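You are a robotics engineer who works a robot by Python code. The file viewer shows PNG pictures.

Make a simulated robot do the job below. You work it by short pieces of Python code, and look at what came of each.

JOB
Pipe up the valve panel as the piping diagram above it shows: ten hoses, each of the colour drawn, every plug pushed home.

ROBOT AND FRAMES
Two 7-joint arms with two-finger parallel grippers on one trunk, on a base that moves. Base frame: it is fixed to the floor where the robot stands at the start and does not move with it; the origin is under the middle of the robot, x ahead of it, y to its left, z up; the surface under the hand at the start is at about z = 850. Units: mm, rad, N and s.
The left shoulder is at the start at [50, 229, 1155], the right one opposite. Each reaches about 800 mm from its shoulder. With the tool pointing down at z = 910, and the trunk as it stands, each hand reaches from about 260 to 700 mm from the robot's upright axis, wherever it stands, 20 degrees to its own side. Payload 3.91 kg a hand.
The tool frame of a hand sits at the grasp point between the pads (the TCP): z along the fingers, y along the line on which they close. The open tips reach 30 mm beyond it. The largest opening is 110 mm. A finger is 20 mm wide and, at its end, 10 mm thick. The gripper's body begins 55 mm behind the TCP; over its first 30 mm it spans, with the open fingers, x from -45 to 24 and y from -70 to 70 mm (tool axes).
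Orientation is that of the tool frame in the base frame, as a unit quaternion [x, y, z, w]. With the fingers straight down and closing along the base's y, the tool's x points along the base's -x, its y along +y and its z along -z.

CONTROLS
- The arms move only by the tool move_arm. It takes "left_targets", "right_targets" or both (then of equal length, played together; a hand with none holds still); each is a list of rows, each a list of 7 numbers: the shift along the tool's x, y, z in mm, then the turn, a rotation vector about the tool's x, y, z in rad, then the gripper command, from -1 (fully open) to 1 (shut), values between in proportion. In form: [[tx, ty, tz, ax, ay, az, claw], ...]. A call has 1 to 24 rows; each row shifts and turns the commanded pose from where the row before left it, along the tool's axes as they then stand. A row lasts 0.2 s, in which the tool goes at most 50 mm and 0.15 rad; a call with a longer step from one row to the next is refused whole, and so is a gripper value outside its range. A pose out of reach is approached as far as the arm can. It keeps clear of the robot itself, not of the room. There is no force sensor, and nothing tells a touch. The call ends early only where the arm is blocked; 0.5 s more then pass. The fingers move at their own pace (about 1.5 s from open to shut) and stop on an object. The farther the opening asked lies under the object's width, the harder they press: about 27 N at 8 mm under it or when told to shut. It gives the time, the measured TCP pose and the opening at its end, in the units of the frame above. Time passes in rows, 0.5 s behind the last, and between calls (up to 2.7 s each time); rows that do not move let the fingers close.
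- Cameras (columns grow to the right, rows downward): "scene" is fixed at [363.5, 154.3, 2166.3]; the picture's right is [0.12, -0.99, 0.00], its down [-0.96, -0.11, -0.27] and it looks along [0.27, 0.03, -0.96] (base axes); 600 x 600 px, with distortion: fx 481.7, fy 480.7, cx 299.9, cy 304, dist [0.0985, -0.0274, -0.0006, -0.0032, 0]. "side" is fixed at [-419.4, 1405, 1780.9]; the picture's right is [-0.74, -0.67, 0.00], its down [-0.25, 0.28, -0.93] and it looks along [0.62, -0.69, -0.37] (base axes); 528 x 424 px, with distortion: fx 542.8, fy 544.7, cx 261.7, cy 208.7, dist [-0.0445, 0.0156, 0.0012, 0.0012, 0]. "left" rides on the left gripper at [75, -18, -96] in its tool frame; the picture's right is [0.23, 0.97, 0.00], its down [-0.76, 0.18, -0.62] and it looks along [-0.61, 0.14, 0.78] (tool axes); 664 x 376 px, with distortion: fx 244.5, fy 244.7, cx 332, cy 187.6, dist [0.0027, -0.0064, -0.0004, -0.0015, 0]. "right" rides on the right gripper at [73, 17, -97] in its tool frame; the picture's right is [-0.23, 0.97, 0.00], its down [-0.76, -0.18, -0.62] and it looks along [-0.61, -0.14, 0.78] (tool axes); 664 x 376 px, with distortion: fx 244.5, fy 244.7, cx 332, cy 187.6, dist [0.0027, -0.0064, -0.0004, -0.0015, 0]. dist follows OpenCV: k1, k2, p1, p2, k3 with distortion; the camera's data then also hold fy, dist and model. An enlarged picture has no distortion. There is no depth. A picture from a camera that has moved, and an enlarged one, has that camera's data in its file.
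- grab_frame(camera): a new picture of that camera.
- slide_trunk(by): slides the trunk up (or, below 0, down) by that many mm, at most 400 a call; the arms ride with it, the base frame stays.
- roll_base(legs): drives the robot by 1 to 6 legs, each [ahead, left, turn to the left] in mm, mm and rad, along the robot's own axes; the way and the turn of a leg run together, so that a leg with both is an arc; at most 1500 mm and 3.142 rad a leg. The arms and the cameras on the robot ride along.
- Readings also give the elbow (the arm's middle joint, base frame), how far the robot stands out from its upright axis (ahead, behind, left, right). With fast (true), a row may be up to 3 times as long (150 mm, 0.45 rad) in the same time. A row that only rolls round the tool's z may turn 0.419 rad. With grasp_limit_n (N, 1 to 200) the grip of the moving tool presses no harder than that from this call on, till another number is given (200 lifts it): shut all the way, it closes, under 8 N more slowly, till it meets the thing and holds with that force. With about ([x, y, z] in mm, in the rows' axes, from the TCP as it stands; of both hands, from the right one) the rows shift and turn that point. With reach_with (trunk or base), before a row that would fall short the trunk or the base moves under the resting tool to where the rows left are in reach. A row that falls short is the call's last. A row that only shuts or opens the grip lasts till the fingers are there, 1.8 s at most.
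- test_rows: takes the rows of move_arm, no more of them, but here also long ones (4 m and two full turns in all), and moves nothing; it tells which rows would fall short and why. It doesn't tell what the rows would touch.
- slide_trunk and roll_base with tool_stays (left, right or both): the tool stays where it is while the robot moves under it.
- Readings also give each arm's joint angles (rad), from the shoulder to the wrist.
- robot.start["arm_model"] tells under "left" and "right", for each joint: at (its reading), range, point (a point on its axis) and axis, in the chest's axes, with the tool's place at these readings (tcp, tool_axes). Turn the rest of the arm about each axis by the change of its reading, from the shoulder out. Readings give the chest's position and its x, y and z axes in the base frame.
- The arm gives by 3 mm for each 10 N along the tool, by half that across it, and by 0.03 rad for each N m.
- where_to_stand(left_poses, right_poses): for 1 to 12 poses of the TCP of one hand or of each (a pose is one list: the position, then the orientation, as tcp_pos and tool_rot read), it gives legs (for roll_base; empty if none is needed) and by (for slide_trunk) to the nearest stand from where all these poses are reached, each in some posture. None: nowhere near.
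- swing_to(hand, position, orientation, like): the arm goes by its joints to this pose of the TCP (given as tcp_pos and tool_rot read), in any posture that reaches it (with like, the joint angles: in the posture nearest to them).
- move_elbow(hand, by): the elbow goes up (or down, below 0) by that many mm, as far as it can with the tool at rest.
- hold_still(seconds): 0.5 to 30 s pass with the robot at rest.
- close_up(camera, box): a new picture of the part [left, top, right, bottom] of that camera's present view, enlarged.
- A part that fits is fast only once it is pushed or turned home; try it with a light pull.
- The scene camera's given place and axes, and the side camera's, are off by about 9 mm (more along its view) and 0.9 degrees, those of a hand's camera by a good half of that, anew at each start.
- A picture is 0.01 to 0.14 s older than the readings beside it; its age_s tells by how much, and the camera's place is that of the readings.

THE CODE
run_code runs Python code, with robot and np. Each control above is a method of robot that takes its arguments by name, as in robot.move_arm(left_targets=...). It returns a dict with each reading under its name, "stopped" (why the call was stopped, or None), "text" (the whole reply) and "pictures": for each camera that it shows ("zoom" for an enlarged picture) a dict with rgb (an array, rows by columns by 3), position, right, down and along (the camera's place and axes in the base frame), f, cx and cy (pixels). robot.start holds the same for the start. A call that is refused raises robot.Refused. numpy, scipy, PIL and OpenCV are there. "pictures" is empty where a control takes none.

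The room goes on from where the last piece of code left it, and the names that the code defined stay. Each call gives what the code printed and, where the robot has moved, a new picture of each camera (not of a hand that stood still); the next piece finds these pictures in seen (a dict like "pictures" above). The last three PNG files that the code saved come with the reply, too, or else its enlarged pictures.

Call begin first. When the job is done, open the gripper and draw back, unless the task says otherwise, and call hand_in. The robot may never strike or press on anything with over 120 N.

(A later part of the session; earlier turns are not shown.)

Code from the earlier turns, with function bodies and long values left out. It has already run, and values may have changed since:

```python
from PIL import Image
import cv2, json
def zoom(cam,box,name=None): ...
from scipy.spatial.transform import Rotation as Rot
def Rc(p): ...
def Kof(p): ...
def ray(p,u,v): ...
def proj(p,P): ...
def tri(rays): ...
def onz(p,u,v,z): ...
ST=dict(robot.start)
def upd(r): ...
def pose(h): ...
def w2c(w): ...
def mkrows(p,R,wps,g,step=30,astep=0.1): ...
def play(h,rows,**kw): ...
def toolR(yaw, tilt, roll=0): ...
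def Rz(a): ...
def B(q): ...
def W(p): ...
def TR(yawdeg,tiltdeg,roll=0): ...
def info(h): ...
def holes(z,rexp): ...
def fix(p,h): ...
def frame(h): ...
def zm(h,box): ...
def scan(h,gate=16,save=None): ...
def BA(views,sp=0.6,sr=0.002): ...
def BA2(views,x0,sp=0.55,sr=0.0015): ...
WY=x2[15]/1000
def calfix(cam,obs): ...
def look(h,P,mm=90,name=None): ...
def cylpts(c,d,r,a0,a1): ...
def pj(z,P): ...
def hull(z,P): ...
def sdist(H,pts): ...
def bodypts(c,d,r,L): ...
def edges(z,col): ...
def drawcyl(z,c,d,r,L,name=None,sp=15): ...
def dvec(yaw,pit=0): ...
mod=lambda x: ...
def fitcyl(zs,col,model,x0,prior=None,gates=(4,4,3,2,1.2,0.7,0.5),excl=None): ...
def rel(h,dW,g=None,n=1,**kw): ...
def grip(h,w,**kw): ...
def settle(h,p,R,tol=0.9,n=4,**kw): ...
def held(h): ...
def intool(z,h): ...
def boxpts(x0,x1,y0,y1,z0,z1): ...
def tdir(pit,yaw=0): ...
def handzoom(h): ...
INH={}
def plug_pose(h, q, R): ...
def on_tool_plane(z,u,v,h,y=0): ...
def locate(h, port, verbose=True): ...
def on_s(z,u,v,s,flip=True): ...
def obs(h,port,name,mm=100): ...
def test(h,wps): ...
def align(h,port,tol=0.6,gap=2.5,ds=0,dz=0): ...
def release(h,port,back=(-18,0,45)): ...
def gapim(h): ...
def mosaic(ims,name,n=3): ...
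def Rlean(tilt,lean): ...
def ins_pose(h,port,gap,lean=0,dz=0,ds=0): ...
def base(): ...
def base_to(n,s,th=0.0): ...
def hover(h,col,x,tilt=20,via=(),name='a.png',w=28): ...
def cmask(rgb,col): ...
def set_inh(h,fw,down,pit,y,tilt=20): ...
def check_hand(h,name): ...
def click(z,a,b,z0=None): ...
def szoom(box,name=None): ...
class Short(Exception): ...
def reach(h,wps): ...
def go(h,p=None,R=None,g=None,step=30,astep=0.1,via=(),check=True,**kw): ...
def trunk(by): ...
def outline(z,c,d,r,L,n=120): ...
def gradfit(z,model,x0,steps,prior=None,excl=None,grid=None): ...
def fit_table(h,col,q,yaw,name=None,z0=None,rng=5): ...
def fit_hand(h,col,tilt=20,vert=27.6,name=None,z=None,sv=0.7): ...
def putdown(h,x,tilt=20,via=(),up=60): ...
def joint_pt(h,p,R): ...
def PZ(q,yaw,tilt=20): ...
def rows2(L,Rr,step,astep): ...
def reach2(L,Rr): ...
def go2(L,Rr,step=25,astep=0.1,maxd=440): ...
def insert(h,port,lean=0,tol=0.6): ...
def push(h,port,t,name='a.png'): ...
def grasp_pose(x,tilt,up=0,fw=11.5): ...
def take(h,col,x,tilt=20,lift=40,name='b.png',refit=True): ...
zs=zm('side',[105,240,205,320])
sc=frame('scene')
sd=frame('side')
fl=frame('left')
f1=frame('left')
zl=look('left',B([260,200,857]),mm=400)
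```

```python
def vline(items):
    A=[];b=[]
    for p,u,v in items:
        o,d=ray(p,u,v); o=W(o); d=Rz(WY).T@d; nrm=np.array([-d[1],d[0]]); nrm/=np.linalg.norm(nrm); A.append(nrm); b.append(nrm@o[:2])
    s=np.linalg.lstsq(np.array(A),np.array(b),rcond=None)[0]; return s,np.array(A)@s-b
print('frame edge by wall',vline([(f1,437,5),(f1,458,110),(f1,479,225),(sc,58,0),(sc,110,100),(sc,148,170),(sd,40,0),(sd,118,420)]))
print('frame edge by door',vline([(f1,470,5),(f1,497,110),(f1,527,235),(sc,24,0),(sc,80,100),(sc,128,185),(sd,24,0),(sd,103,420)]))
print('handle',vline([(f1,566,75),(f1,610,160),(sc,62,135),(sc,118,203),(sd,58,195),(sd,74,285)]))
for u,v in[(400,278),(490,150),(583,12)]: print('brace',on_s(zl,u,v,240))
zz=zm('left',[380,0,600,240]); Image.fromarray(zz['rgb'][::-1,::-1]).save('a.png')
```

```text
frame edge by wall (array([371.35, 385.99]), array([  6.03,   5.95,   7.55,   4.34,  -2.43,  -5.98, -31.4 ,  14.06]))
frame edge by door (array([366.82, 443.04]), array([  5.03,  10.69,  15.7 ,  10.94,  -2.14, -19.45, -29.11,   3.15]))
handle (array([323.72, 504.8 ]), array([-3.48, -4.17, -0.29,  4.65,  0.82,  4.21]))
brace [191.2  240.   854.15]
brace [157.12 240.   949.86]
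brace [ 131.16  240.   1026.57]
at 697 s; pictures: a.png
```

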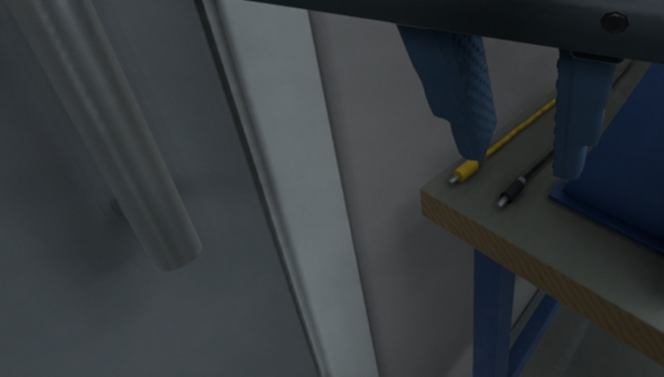

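```python
zq=szoom([50,20,150,120],'a.png')
zr=zm('side',[20,40,120,120]); Image.fromarray(zr['rgb']).save('b.png')
zt=zm('left',[420,60,530,122]); Image.fromarray(zt['rgb']).save('c.png')
for z_,row in((zq,300),(zr,212),(zt,188)):
    g=cv2.GaussianBlur(z_['rgb'].astype(float).mean(2),(0,0),1.5)[row]; d=np.abs(np.gradient(g))
    print([(i,round(g[max(i-5,0)]),round(g[min(i+5,len(g)-1)])) for i in range(2,len(d)-2) if d[i]>0.7 and d[i]>=d[i-1] and d[i]>d[i+1]])
```

```text
[(73, 88, 73), (85, 75, 139), (90, 104, 156), (244, 151, 126), (251, 133, 110), (263, 107, 78), (274, 77, 89), (285, 90, 103), (309, 106, 114), (319, 114, 121)]
[(141, 92, 93), (145, 89, 120), (149, 79, 121), (154, 111, 102), (157, 128, 101), (164, 102, 124), (171, 113, 158), (253, 158, 102), (259, 117, 115), (264, 104, 125), (269, 115, 131)]
[(187, 73, 65), (204, 62, 103), (440, 100, 90), (457, 85, 66), (463, 67, 79), (473, 79, 103), (491, 102, 66), (500, 69, 37), (513, 35, 64)]
at 697 s; pictures: a.png, b.png, c.png
```

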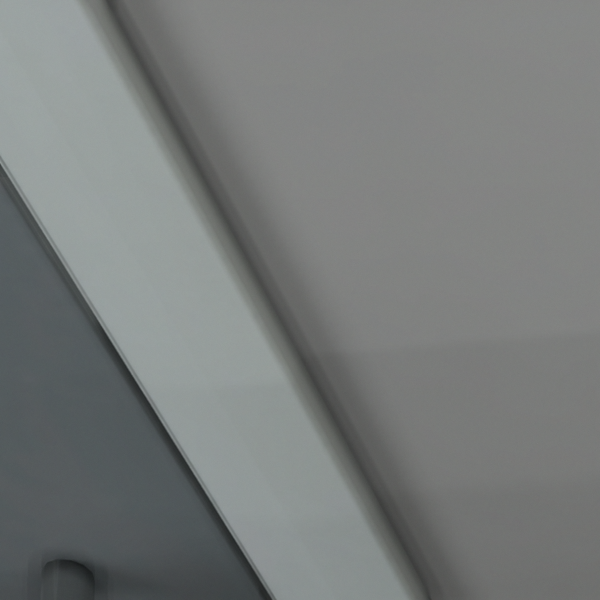

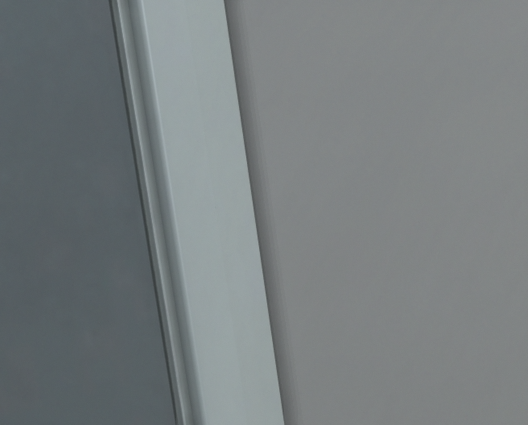

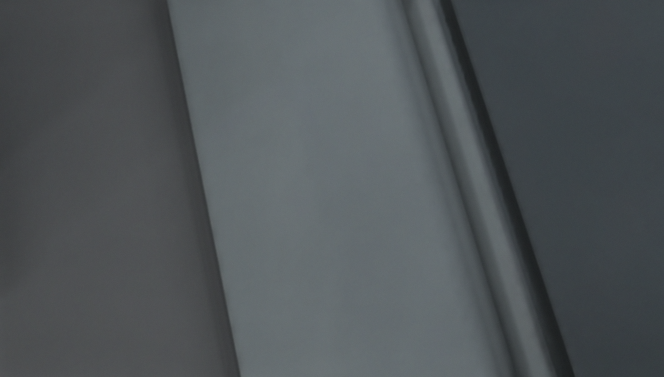

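```python
c1,e=vline([(zq,243,300),(zr,253,212),(zt,204,188)]); print('front right edge',c1,e)
c2,e=vline([(zq,90,300),(zr,171,212),(zt,440,188)]); print('front left edge',c2,e)
print('wall from side face',on_s(zq,270,300,c1[1],flip=False), 'door from',on_s(zt,470,188,c2[1],flip=False))
grip('left',28)
```

```text
front right edge [355.31 386.32] [ 0.25  0.84 -0.98]
front left edge [360.76 435.11] [ 0.33  0.67 -0.85]
wall from side face [ 374.6   386.32 1372.46] door from [380.11 435.11 847.88]
at 698 s; pictures: scene, side
```

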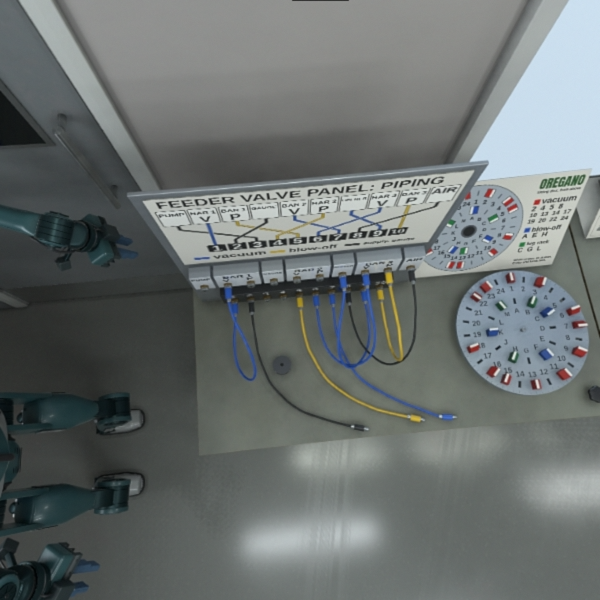

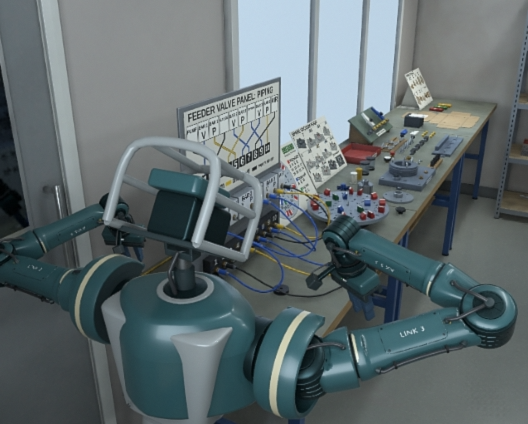

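```python
go('left',*PZ([190,450,1040],115,5),via=[PZ([170,450,1070],0,10)],astep=0.13); info('left'); print(ST['stands out'])
base_to(-325,720,-np.pi/2); info('left')
go('left',*PZ([220,350,1020],115,10)); info('left')
base_to(-320,635,-np.pi/2); info('left'); print(ST['stands out'])
print(reach('left',[grasp_pose([235,274,115],20,30),grasp_pose([235,274,115],20)]))
```

```text
left W [ 189.51  446.85 1039.5 ] j [ 1.4   1.51 -1.26  1.6  -1.53  1.79  0.54] w 28.1 elb [ 202.28  729.24 1184.1 ]
[464.0, 295.0, 599.0, 544.0]
base [-324.55  717.74   -1.58]
left W [ 194.94  344.41 1039.2 ] j [ 1.4   1.51 -1.26  1.6  -1.53  1.79  0.54] w 28.1 elb [ 210.41  631.53 1184.6 ]
left W [ 219.54  352.75 1021.5 ] j [ 1.36  1.49 -1.28  1.47 -1.52  1.81  0.43] w 28.1 elb [ 208.15  620.04 1183.7 ]
base [-325.62  639.91   -1.57]
left W [ 228.14  272.76 1022.7 ] j [ 1.36  1.49 -1.28  1.48 -1.52  1.81  0.43] w 28.1 elb [ 213.39  541.52 1185.9 ]
[466.0, 295.0, 628.0, 544.0]
every row is in reach
at 708 s; pictures: scene, right, left, side
```

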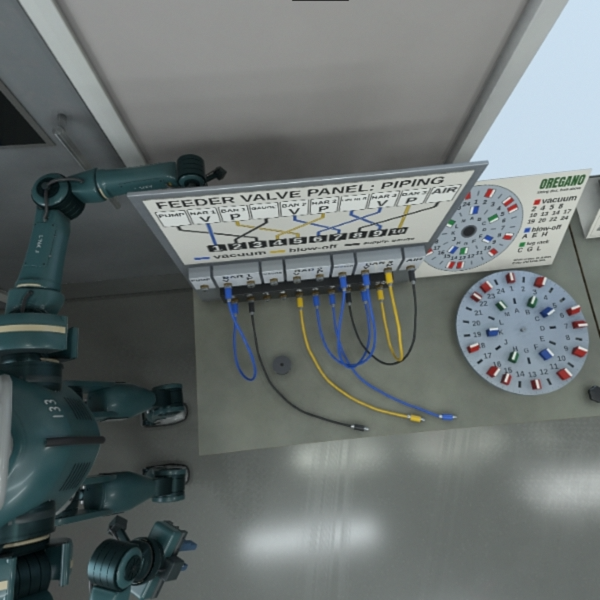

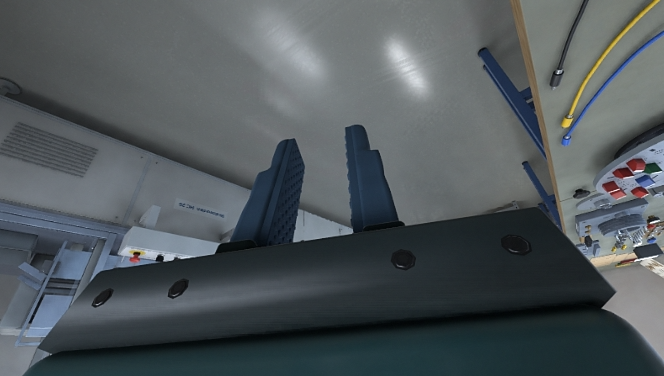

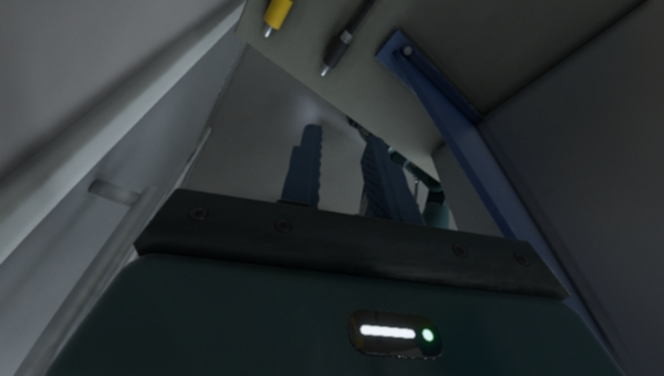

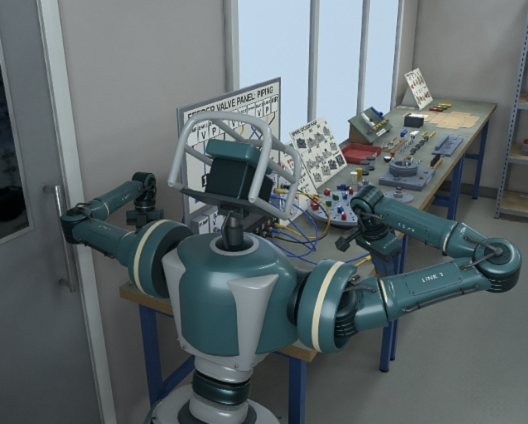

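```python
x=fit_table('left','black',[235,274],90,'a.png')
xy=fit_table('left','yellow',[295,278],90,'b.png')
grip('left',34)
p,R=grasp_pose([x[0],x[1],x[2]+22],20,up=35); go('left',p,R,step=12); info('left'); print(ST['stands out'],base())
x=fit_table('left','black',x[:2],x[2],'a.png')
```

```text
plug [235.91 275.69  92.4 ] scale 0.980 score 0.41
plug [294.52 278.9   89.11] scale 1.002 score 0.63
left W [238.93 266.47 916.3 ] j [ 1.19  1.31 -1.37  1.17 -1.5   1.71  0.27] w 33.7 elb [ 205.09  495.11 1154.6 ]
[487.0, 295.0, 646.0, 544.0] [-325.63  639.4    -1.57]
plug [233.93 274.51  92.64] scale 1.001 score 0.73
at 711 s; pictures: scene, left, side, b.png, a.png
```

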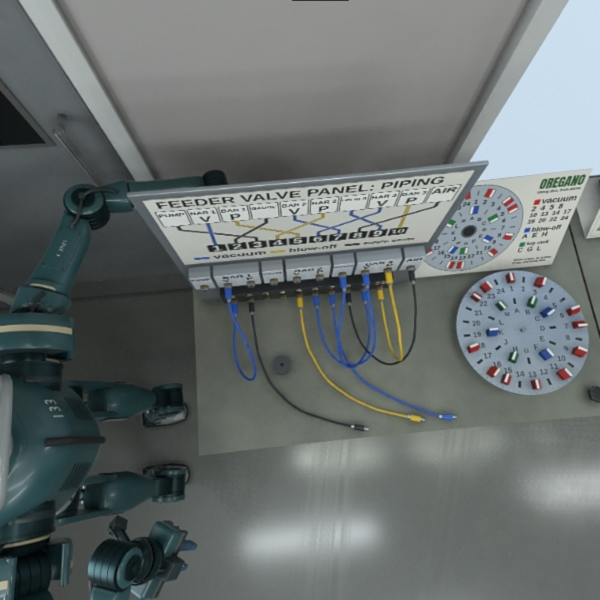

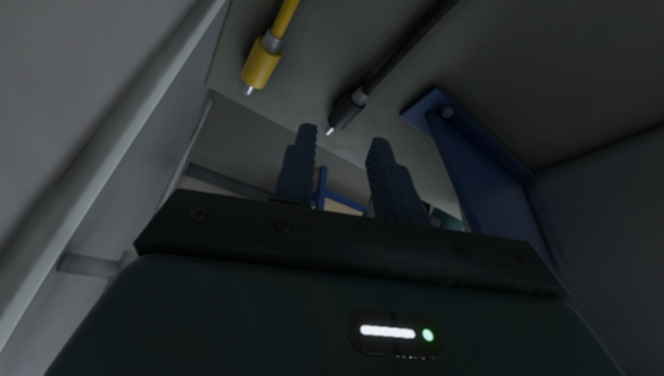

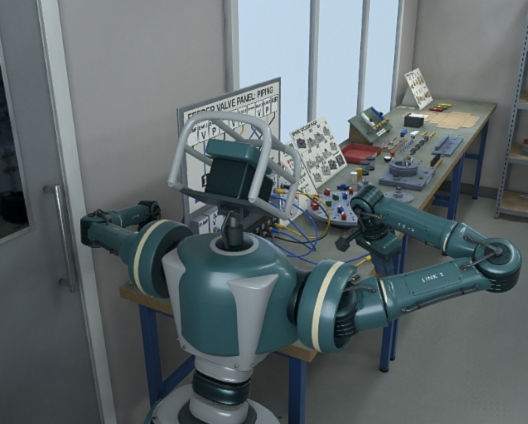

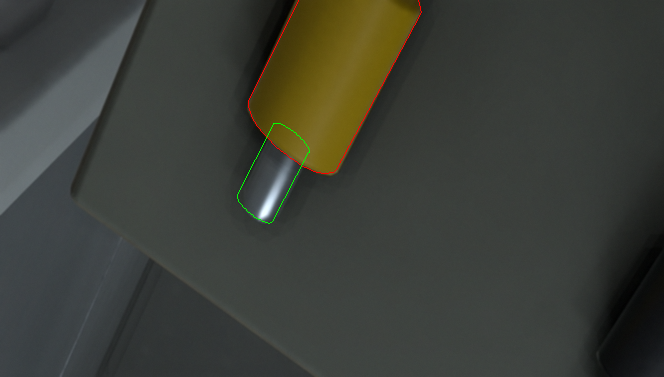

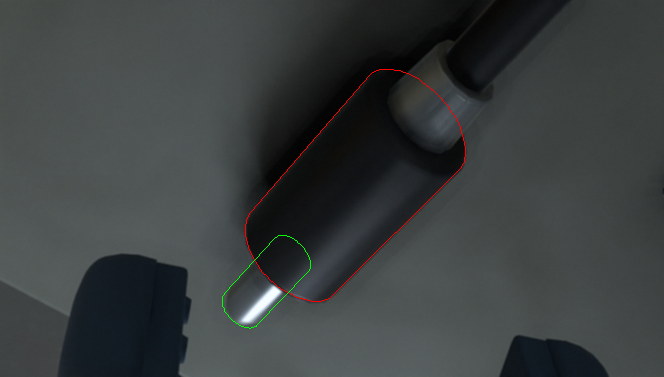

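```python
grip('left',30)
take('left','black',[x[0],x[1],x[2]+21],lift=25,name='a.png',refit=False); info('left')
go('left',*PZ([225,360,980],95,10),step=10); info('left'); print(ST['stands out'])
check_hand('left','b.png')
```

```text
err [-0.35 -0.95 -0.51] width 12.8 vert 26.3
in hand fw,down,pitch,y [14.22 26.51 20.19 -0.02] score 0.63
left W [237.83 263.84 907.8 ] j [ 1.17  1.3  -1.36  1.17 -1.51  1.7   0.26] w 12.8 elb [ 199.77  490.56 1148.  ]
left W [225.53 360.74 982.4 ] j [ 1.18  1.77 -1.31  1.79 -1.5   1.61  0.11] w 12.8 elb [ 214.99  624.97 1211.6 ]
[394.0, 295.0, 606.0, 544.0]
at 718 s; pictures: scene, left, side, a.png, b.png
```

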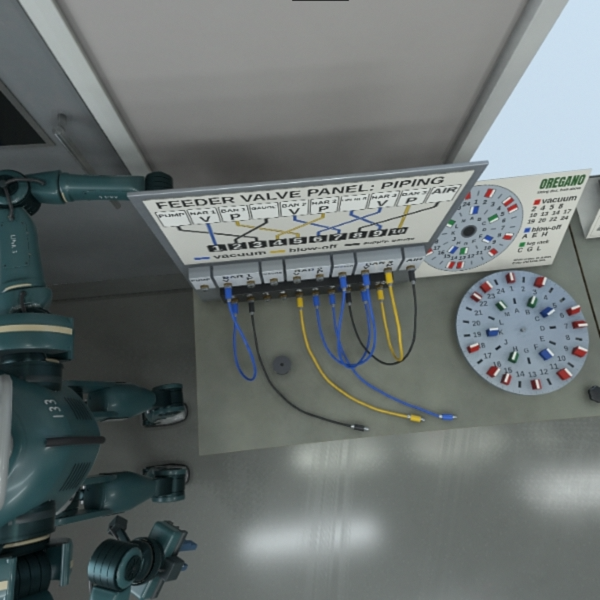

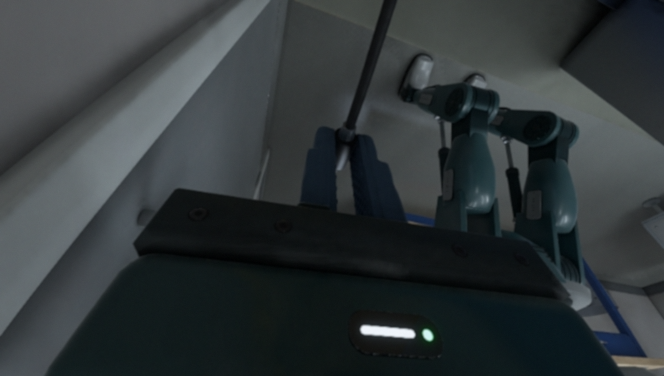

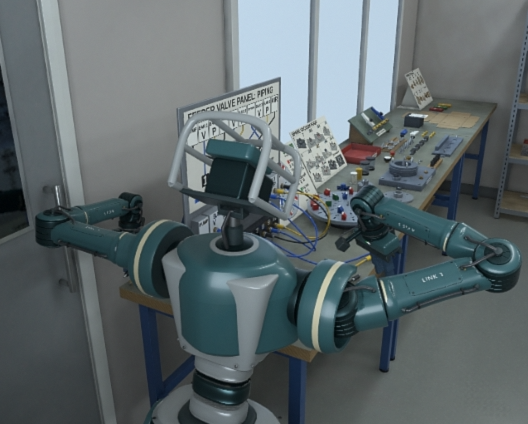

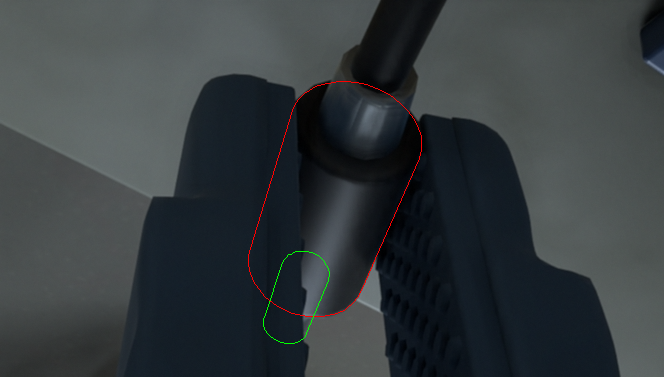

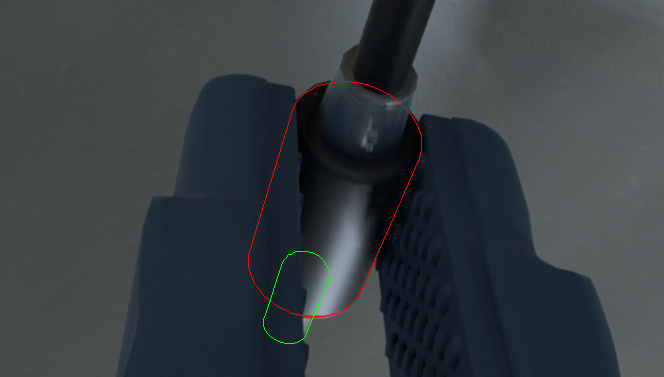

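```python
base_to(-325,730,-np.pi/2)
go('left',*PZ([225,370,1300],-20,35),via=[PZ([215,420,1130],45,15)],step=15); info('left')
zoom('side',[60,120,260,340],'a.png')
go('left',*PZ([235,345,1430],-50,55),step=10); info('left'); print(ST['stands out'])
upd(robot.hold_still(seconds=1.5))
zoom('side',[60,100,260,340],'b.png');
```

```text
base [-320.71  726.72   -1.57]
left W [ 224.55  370.59 1300.1 ] j [ 0.21  2.21  0.12  1.69 -1.5   1.66 -1.85] w 12.8 elb [ 153.41  697.52 1374.4 ]
left W [ 234.1   344.08 1429.9 ] j [ 0.29  2.2   0.28  1.53 -1.56  1.4  -2.43] w 12.8 elb [ 155.72  713.4  1372.1 ]
[417.0, 295.0, 588.0, 544.0]
at 730 s; pictures: scene, right, left, side, a.png, b.png
```

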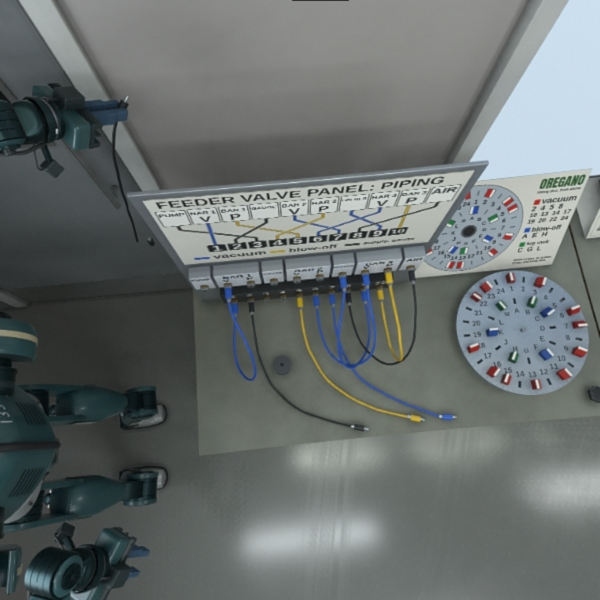

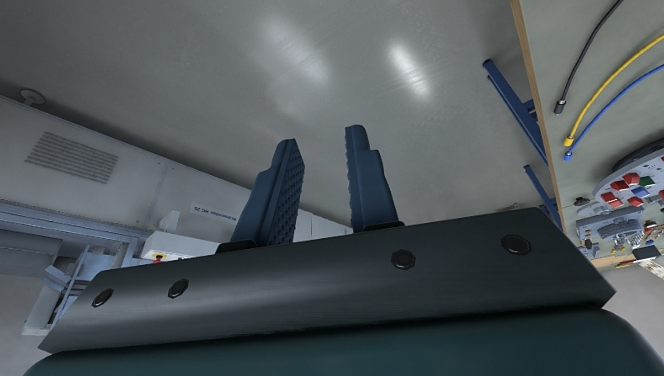

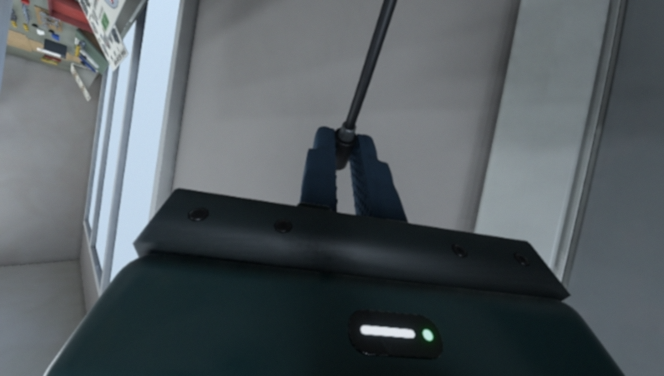

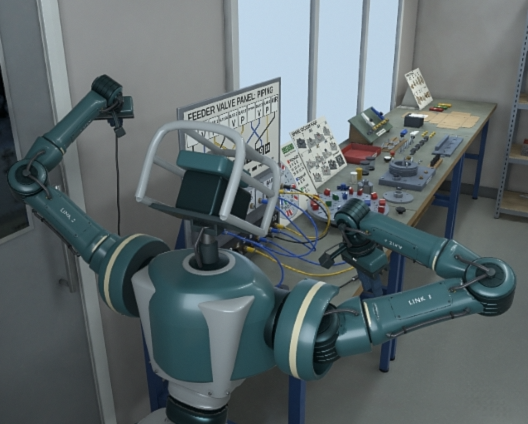

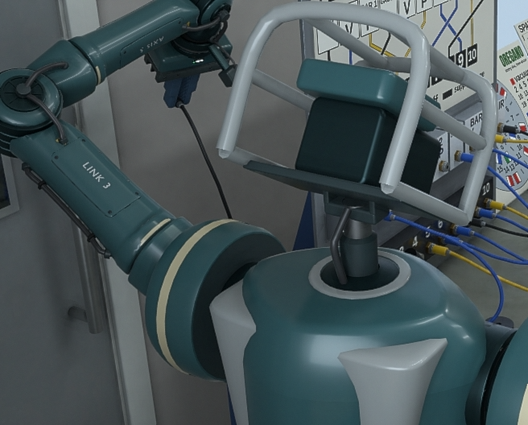

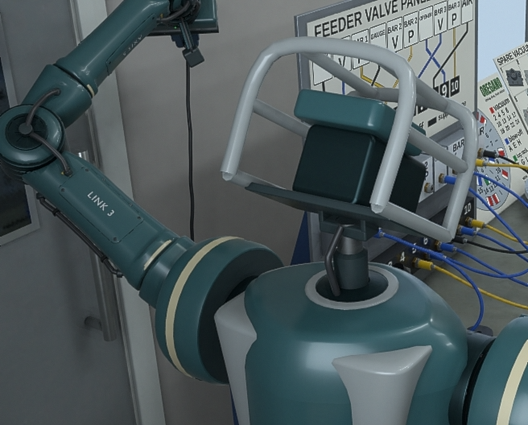

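```python
base_to(-330,860,-np.pi/2)
base_to(-700,860,-np.pi/2)
b=base(); go('left',*PZ([b[0]+330,b[1]-400,1430],-70,55),step=18)
base_to(-700,860,0)
base_to(-680,230,0)
upd(robot.hold_still(seconds=2)); info('left'); info('right')
check_hand('left','a.png')
```

```text
base [-329.24  858.44   -1.56]
base [-699.37  859.54   -1.58]
base [-699.25  862.38    0.02]
base [-688.39  215.09   -0.  ]
left W [-287.25  550.1  1431.1 ] j [ 0.16  2.36  0.63  1.8  -1.31  1.37 -2.2 ] w 12.8 elb [-657.27  657.83 1417.  ]
right W [-360.73  -15.05 1149.8 ] j [ 2.12  1.04 -1.55  2.38 -1.36  1.81 -1.3 ] w 26.9 elb [-488.86 -269.36 1278.3 ]
at 754 s; pictures: scene, right, left, side, a.png
```

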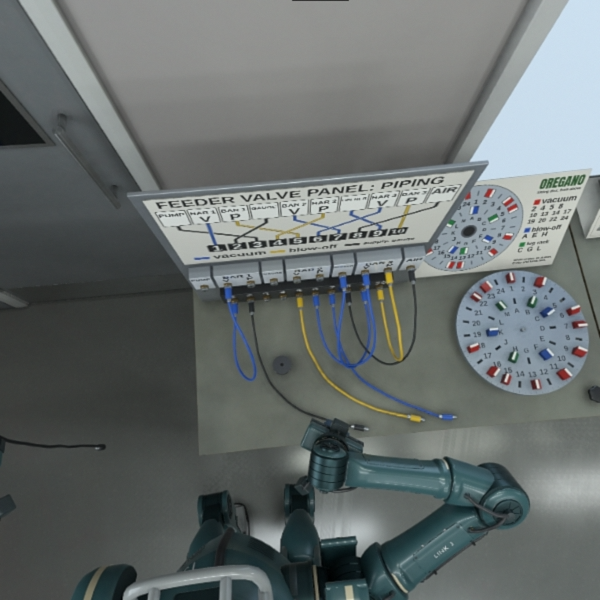

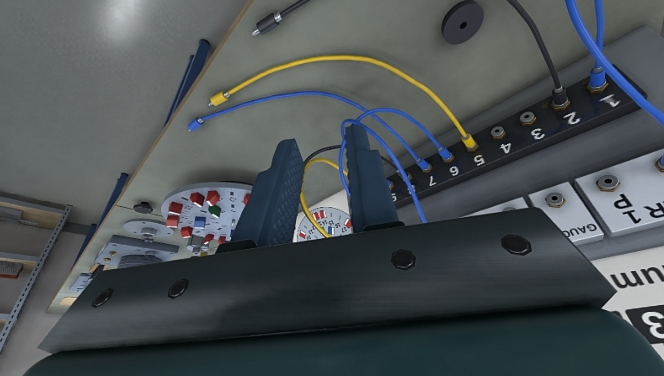

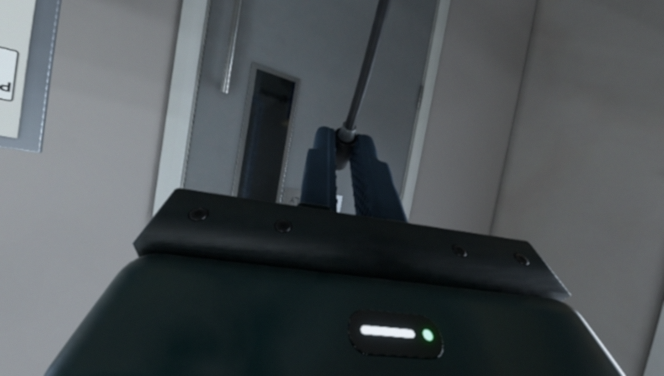

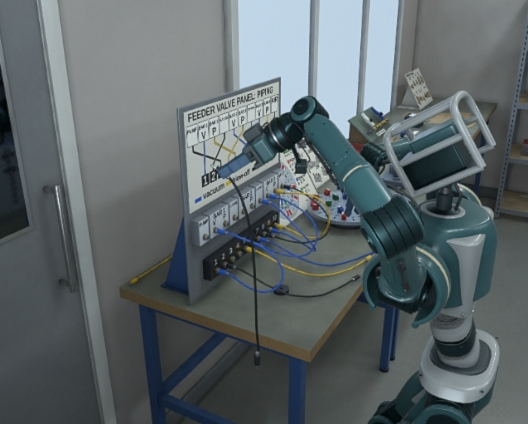

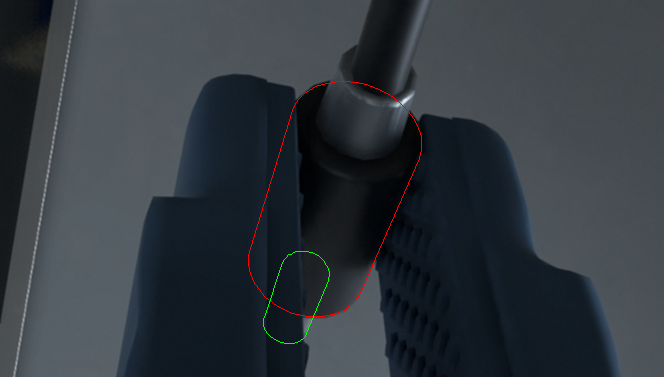

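```python
P,e=tri([ray(frame('scene'),101,447),ray(frame('side'),257,358)]); print(W(P),e)
hp=W(held('left')); off=W(P)-hp; print(off)
def LP(q,yaw,tilt,h='left'): R=TR(yaw,tilt); return (B(q)-R@INH[h][0],R)
offy=Rz(np.radians(35-20))@off
T=np.array([-305,130,876.])-offy; print(T)
path=[LP(T+[0,100,30],30,55),LP(T+[0,0,25],35,55),LP(T+[0,0,8],35,55),LP(T+[0,130,-45],45,50),LP([-290,480,1180],65,35),LP([-310,620,1000],85,20),LP([-320,660,930],90,20)]
print(reach('left',path))
```

```text
[-330.94  535.63  950.69] [np.float64(0.15439354769976182), np.float64(0.1543935476997531)]
[ -65.59  -22.43 -465.55]
[-247.45  168.64 1341.55]
left hand would fall short: row 2, 3, 4, 5, 6, 7, 8, 9 (row 2: joint 2 at its end (1 is at the shoulder); short by 39.0 mm and 0.017 rad; another posture of the arm reaches the last pose; with reach_with the robot looks for a place from which the rows are in reach)
at 757 s; pictures: scene, side
```

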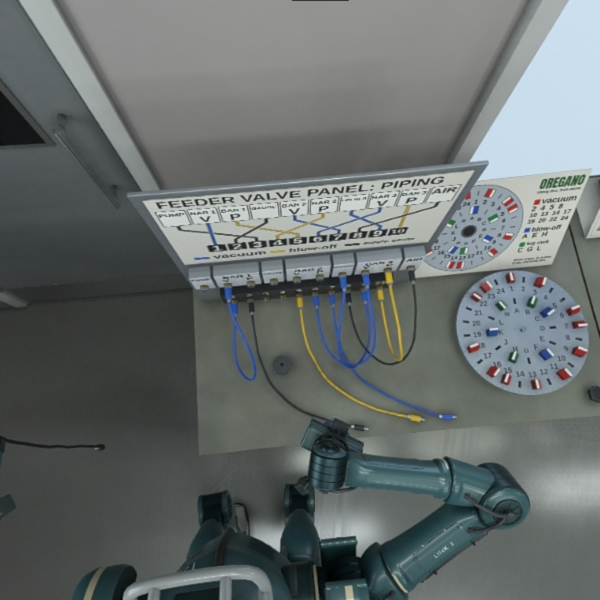

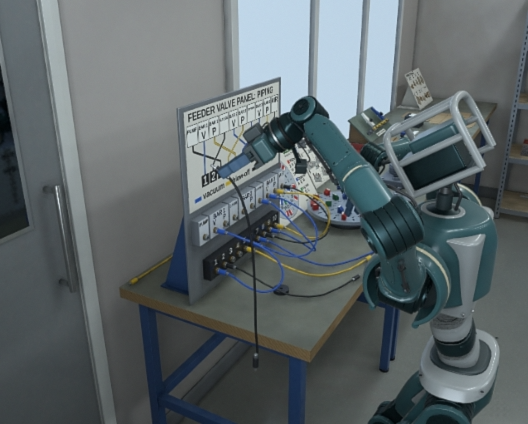

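```python
go('right',*PZ([-330,-180,1120],-60))
go('left',*PZ([-270,640,1420],20,55),step=15)
def reposture(h,like):
    p,R=pose(h); upd(robot.swing_to(hand=h,position=list(map(float,p)),orientation=list(map(float,Rot.from_matrix(R).as_quat())),like=like)); info(h)
reposture('left',[2.6,1.2,-1.7,1.5,-1.5,1.4,-2.5])
print(reach('left',path))
check_hand('left','a.png')
```

```text
left W [-270.99  640.02 1418.5 ] j [ 0.32  2.45  0.16  1.71 -1.14  1.07 -2.5 ] w 12.8 elb [-692.82  641.79 1422.9 ]
left hand would fall short: row 3, 4, 5, 6, 7, 8, 9, 10 (row 3: joint 2 at its end (1 is at the shoulder); short by 43.0 mm and 0.017 rad; another posture of the arm reaches the last pose; with reach_with the robot looks for a place from which the rows are in reach)
at 765 s; pictures: scene, right, left, side, a.png
```

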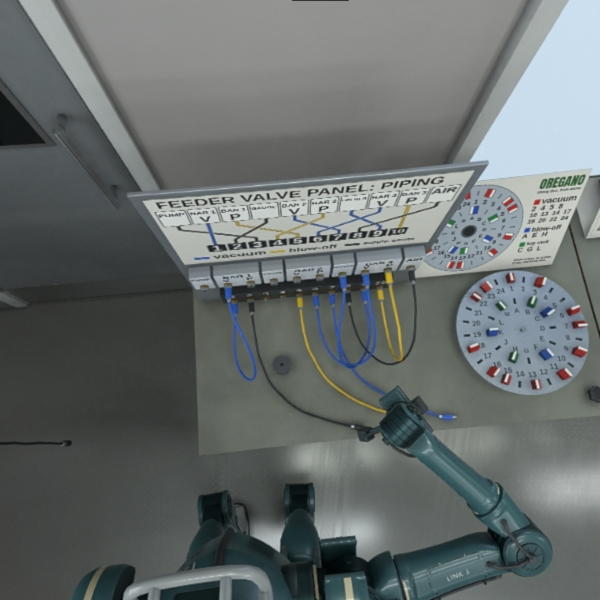

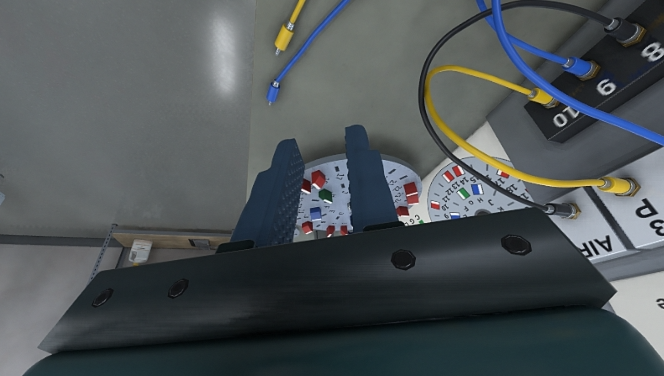

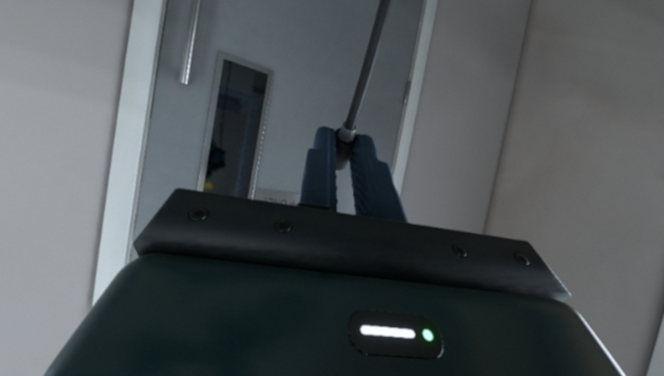

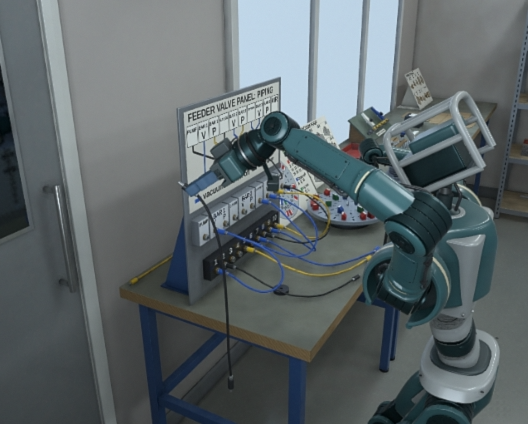

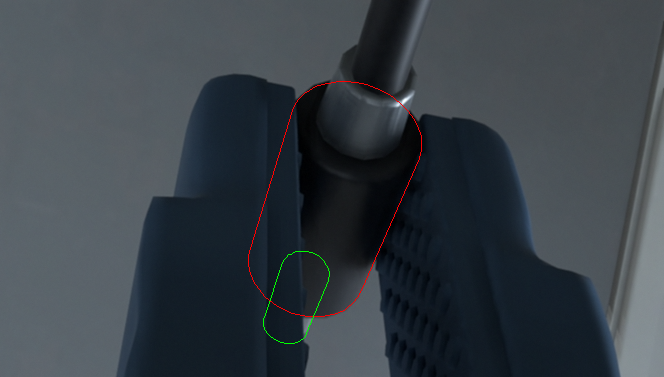

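```python
go('left',*PZ([-250,600,1080],20,25),step=18); info('left')
reposture('left',[1.7,1.2,-1.6,2.0,-1.7,1.5,-2.1])
up=[PZ([-170,520,1250],20,40),PZ([-190,450,1400],20,55)]
print(reach('left',up+path))
```

```text
left W [-249.66  600.12 1079.4 ] j [-0.22  2.24  0.07  2.08 -1.47  0.87 -2.06] w 12.8 elb [-576.35  685.79 1373.3 ]
left W [-249.54  600.2  1081.3 ] j [ 1.43  1.39 -1.22  2.08 -1.86  1.54 -2.12] w 12.8 elb [-563.86  745.91 1193.1 ]
every row is in reach
at 774 s; pictures: scene, left, side
```

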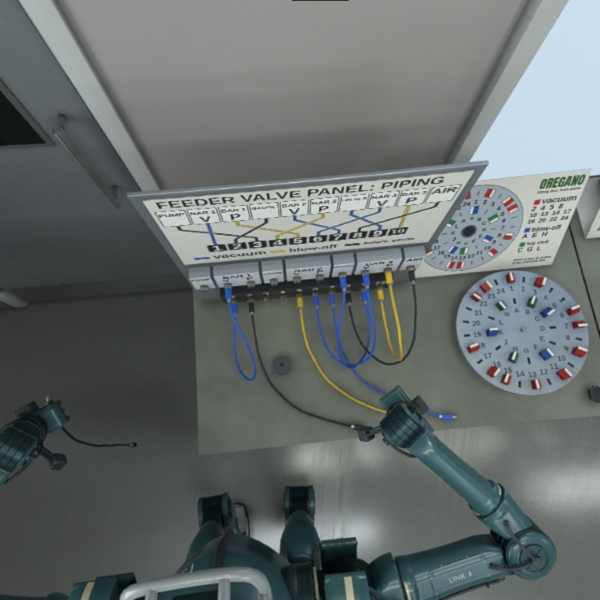

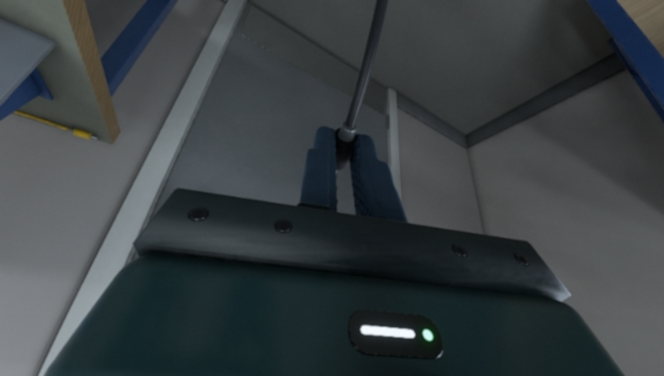

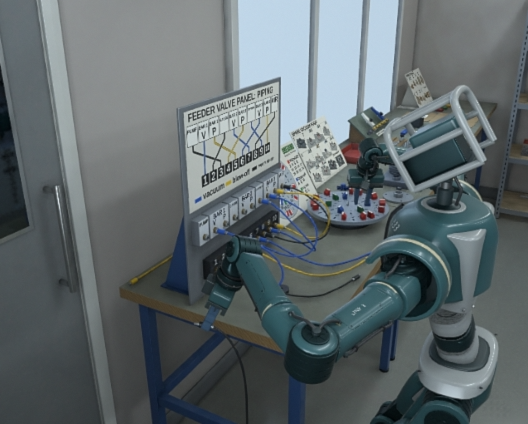

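```python
go('left',*path[1],via=up+path[:1],step=15); info('left')
upd(robot.hold_still(seconds=4))
zoom('side',[200,220,400,380],'a.png')
go('left',*path[2],step=6)
go('left',*path[3],step=10)
zoom('side',[200,220,400,380],'b.png')
go('left',*path[5],via=[path[4]],step=14)
z=szoom([160,320,340,480],'c.png')
```

```text
left W [-269.04  152.61 1375.2 ] j [ 2.59 -0.25 -1.75  1.1  -1.46  1.93 -1.45] w 12.8 elb [-483.04  348.9  1438.1 ]
at 803 s; pictures: scene, left, side, a.png, b.png, c.png
```

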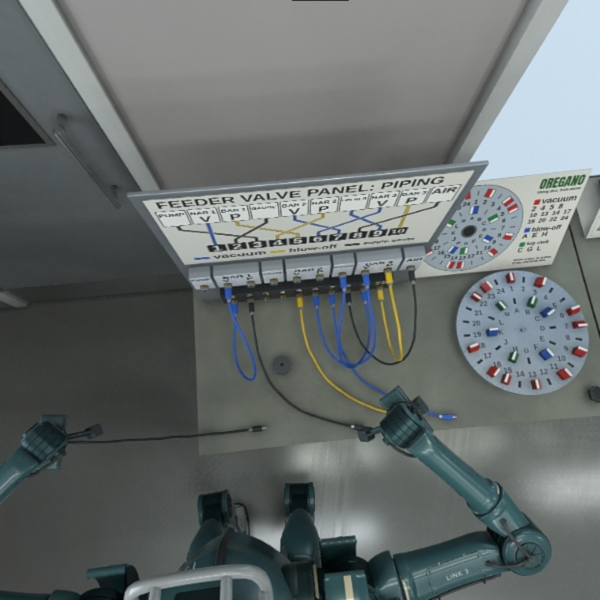

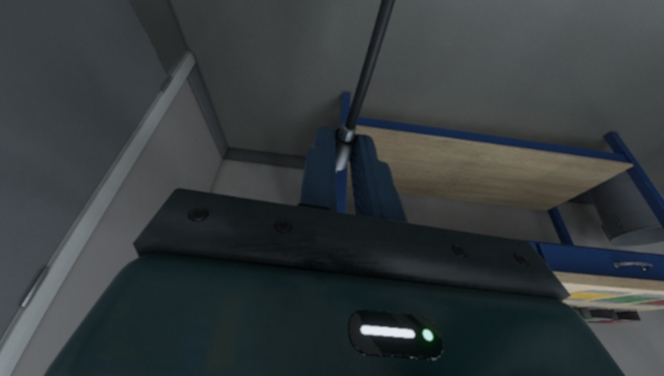

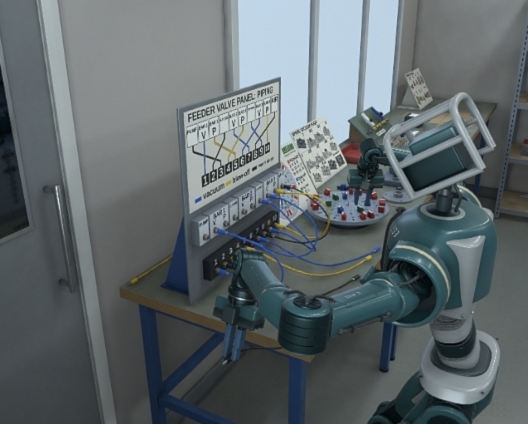

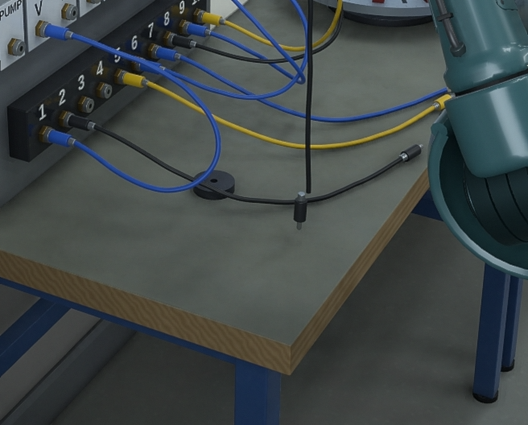

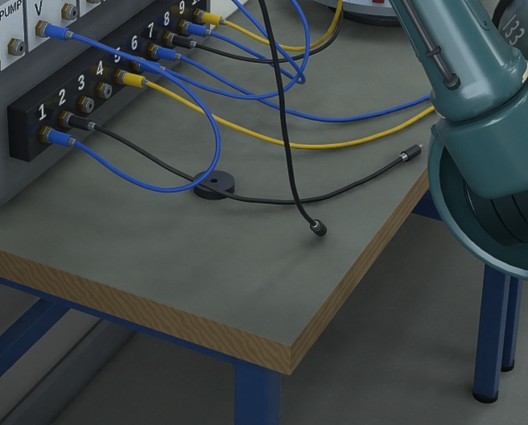

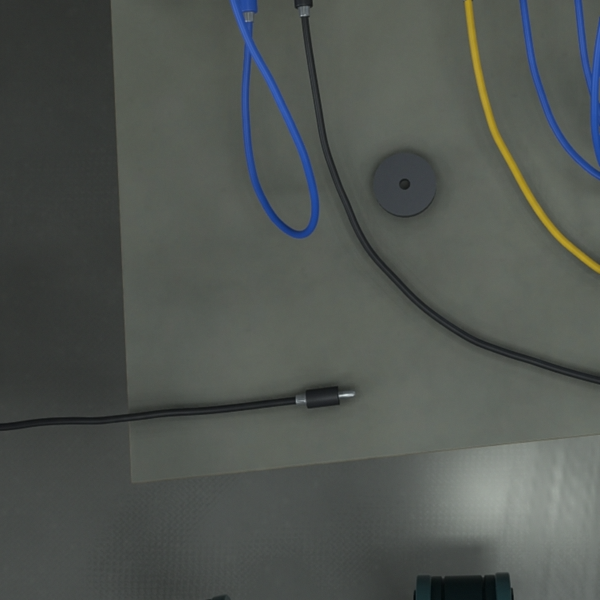

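```python
x=click(z,(306,399),(339,396))
x=hover('right','black',x,via=[PZ([-330,60,1030],-80)],w=30)
take('right','black',x,lift=30,name='c.png')
base_to(-665,200)
go2([PZ([-310,560,1060],80),PZ([-300,430,1070],65),PZ([-300,390,1070],60)],
    [PZ([-310,140,1050],-80),PZ([-230,70,1060],-30),ins_pose('right',3,60,-15,dz=12,ds=-12)])
check_hand('right','b.png'); print(reach('right',[ins_pose('right',3,-22,-15)])); info('right')
```

```text
click [-328.11  168.25  -90.7 ]
plug [-328.9   167.42  -89.2 ] scale 0.989 score 0.74
plug [-327.64  167.74  -89.41] scale 0.989 score 0.71
err [-2.19  2.29 -1.31] width 12.8 vert 26.0
in hand fw,down,pitch,y [12.32 26.28 20.01 -0.22] score 0.66
base [-665.46  203.52   -0.  ]
every row is in reach
right W [-97.4   92.09 970.8 ] j [ 1.58  0.6  -1.71  1.57 -1.73  1.03 -2.07] w 12.8 elb [-348.37 -187.48 1180.5 ]
at 817 s; pictures: scene, right, left, side, a.png, c.png, b.png
```

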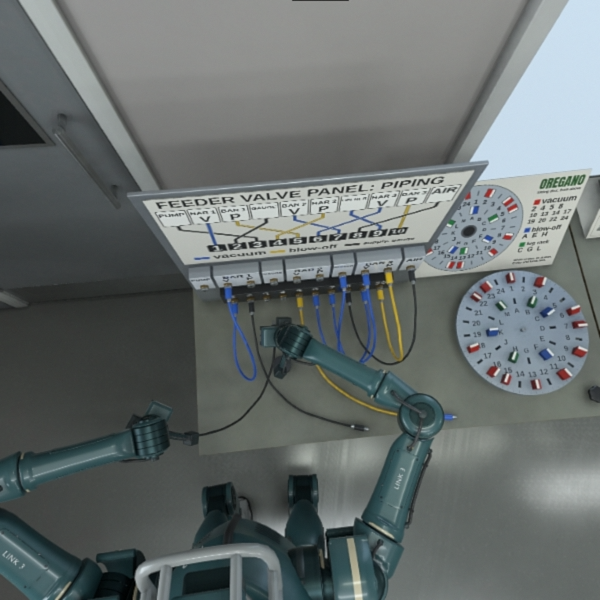

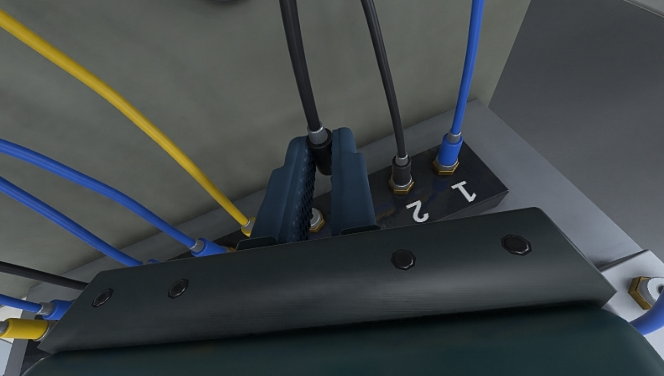

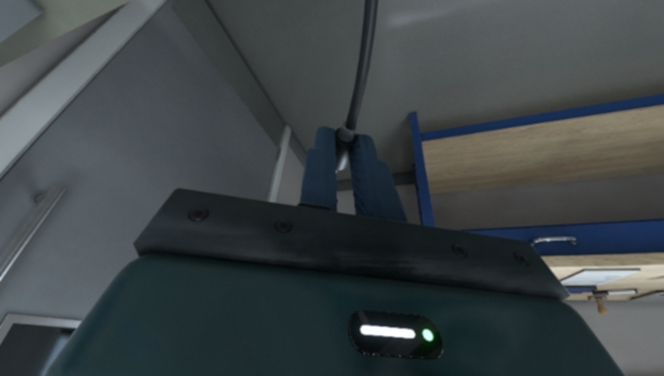

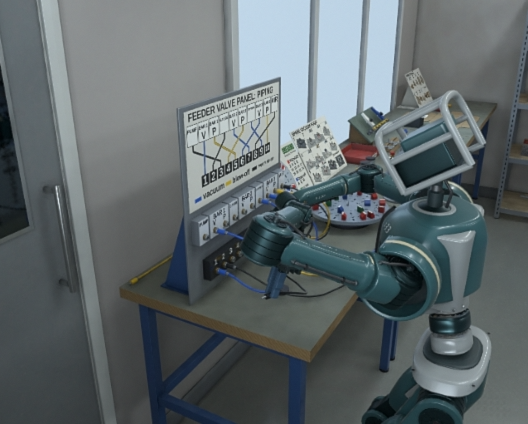

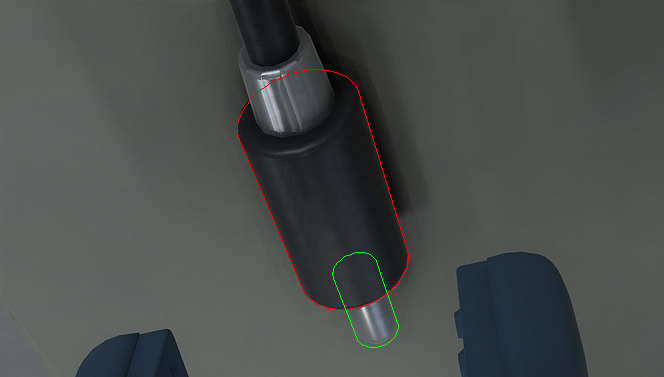

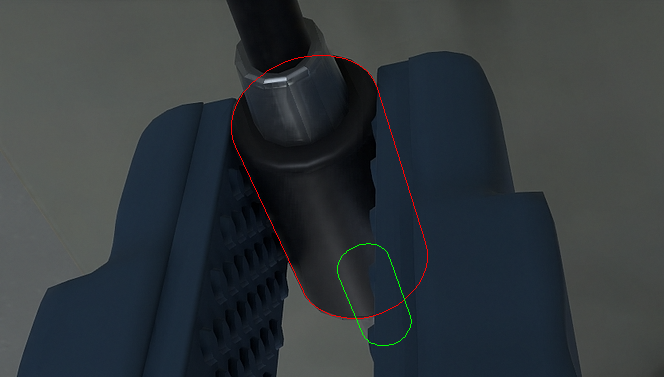

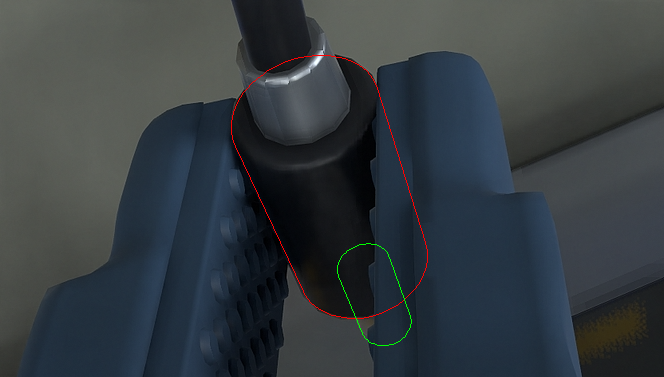

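```python
go('left',*PZ([-275,365,1070],55))
ok=insert('right',3,-15,tol=0.8)
if ok:
    Image.open('a.png').save('c.png')
    release('right',3,back=(-18,-12,43))
    go('right',*PZ([-320,-100,1130],-50),via=[(B([-130,70,1080]),Rlean(20,-8)),PZ([-260,20,1130],-20)])
    go('left',*ins_pose('left','PUMP',60,dz=10),via=[PZ([-200,320,1130],20)],step=18)
    check_hand('left','b.png')
    ok=insert('left','PUMP',0,tol=0.8)
```

```text
holes [] corr [-0.37 -0.24 -0.12] tip-port [-1.45 -1.46 -0.38] dir deg [-0.25 -0.17]
aligned 2 [-1.12 -0.39 -0.65] [-0.14 -0.07]
push 2.9>1.6 6.9>5.6 10.9>7.1 14.9>10.4 17.9>12.0 19.9>12.3 [12.3  -0.27 -0.74]
light pull [11.9   0.18 -0.27]
final [12.21  0.11 -0.8 ]
home 3
holes ['B1P'] corr [ 0.34  0.32 -0.24] tip-port [-3.65  0.55 -0.4 ] dir deg [-0.08 -0.03]
aligned 0 [-3.65  0.55 -0.4 ] [-0.08 -0.03]
push 0.4>0.3 4.4>3.4 8.4>6.8 12.4>8.4 15.4>12.2 17.4>12.9 19.4>12.5 21.4>12.5 [12.51  0.14 -0.23]
light pull [12.02  0.5   0.23]
final [12.53  0.14 -0.13]
home PUMP
at 851 s; pictures: scene, right, left, side, c.png, b.png, a.png
```

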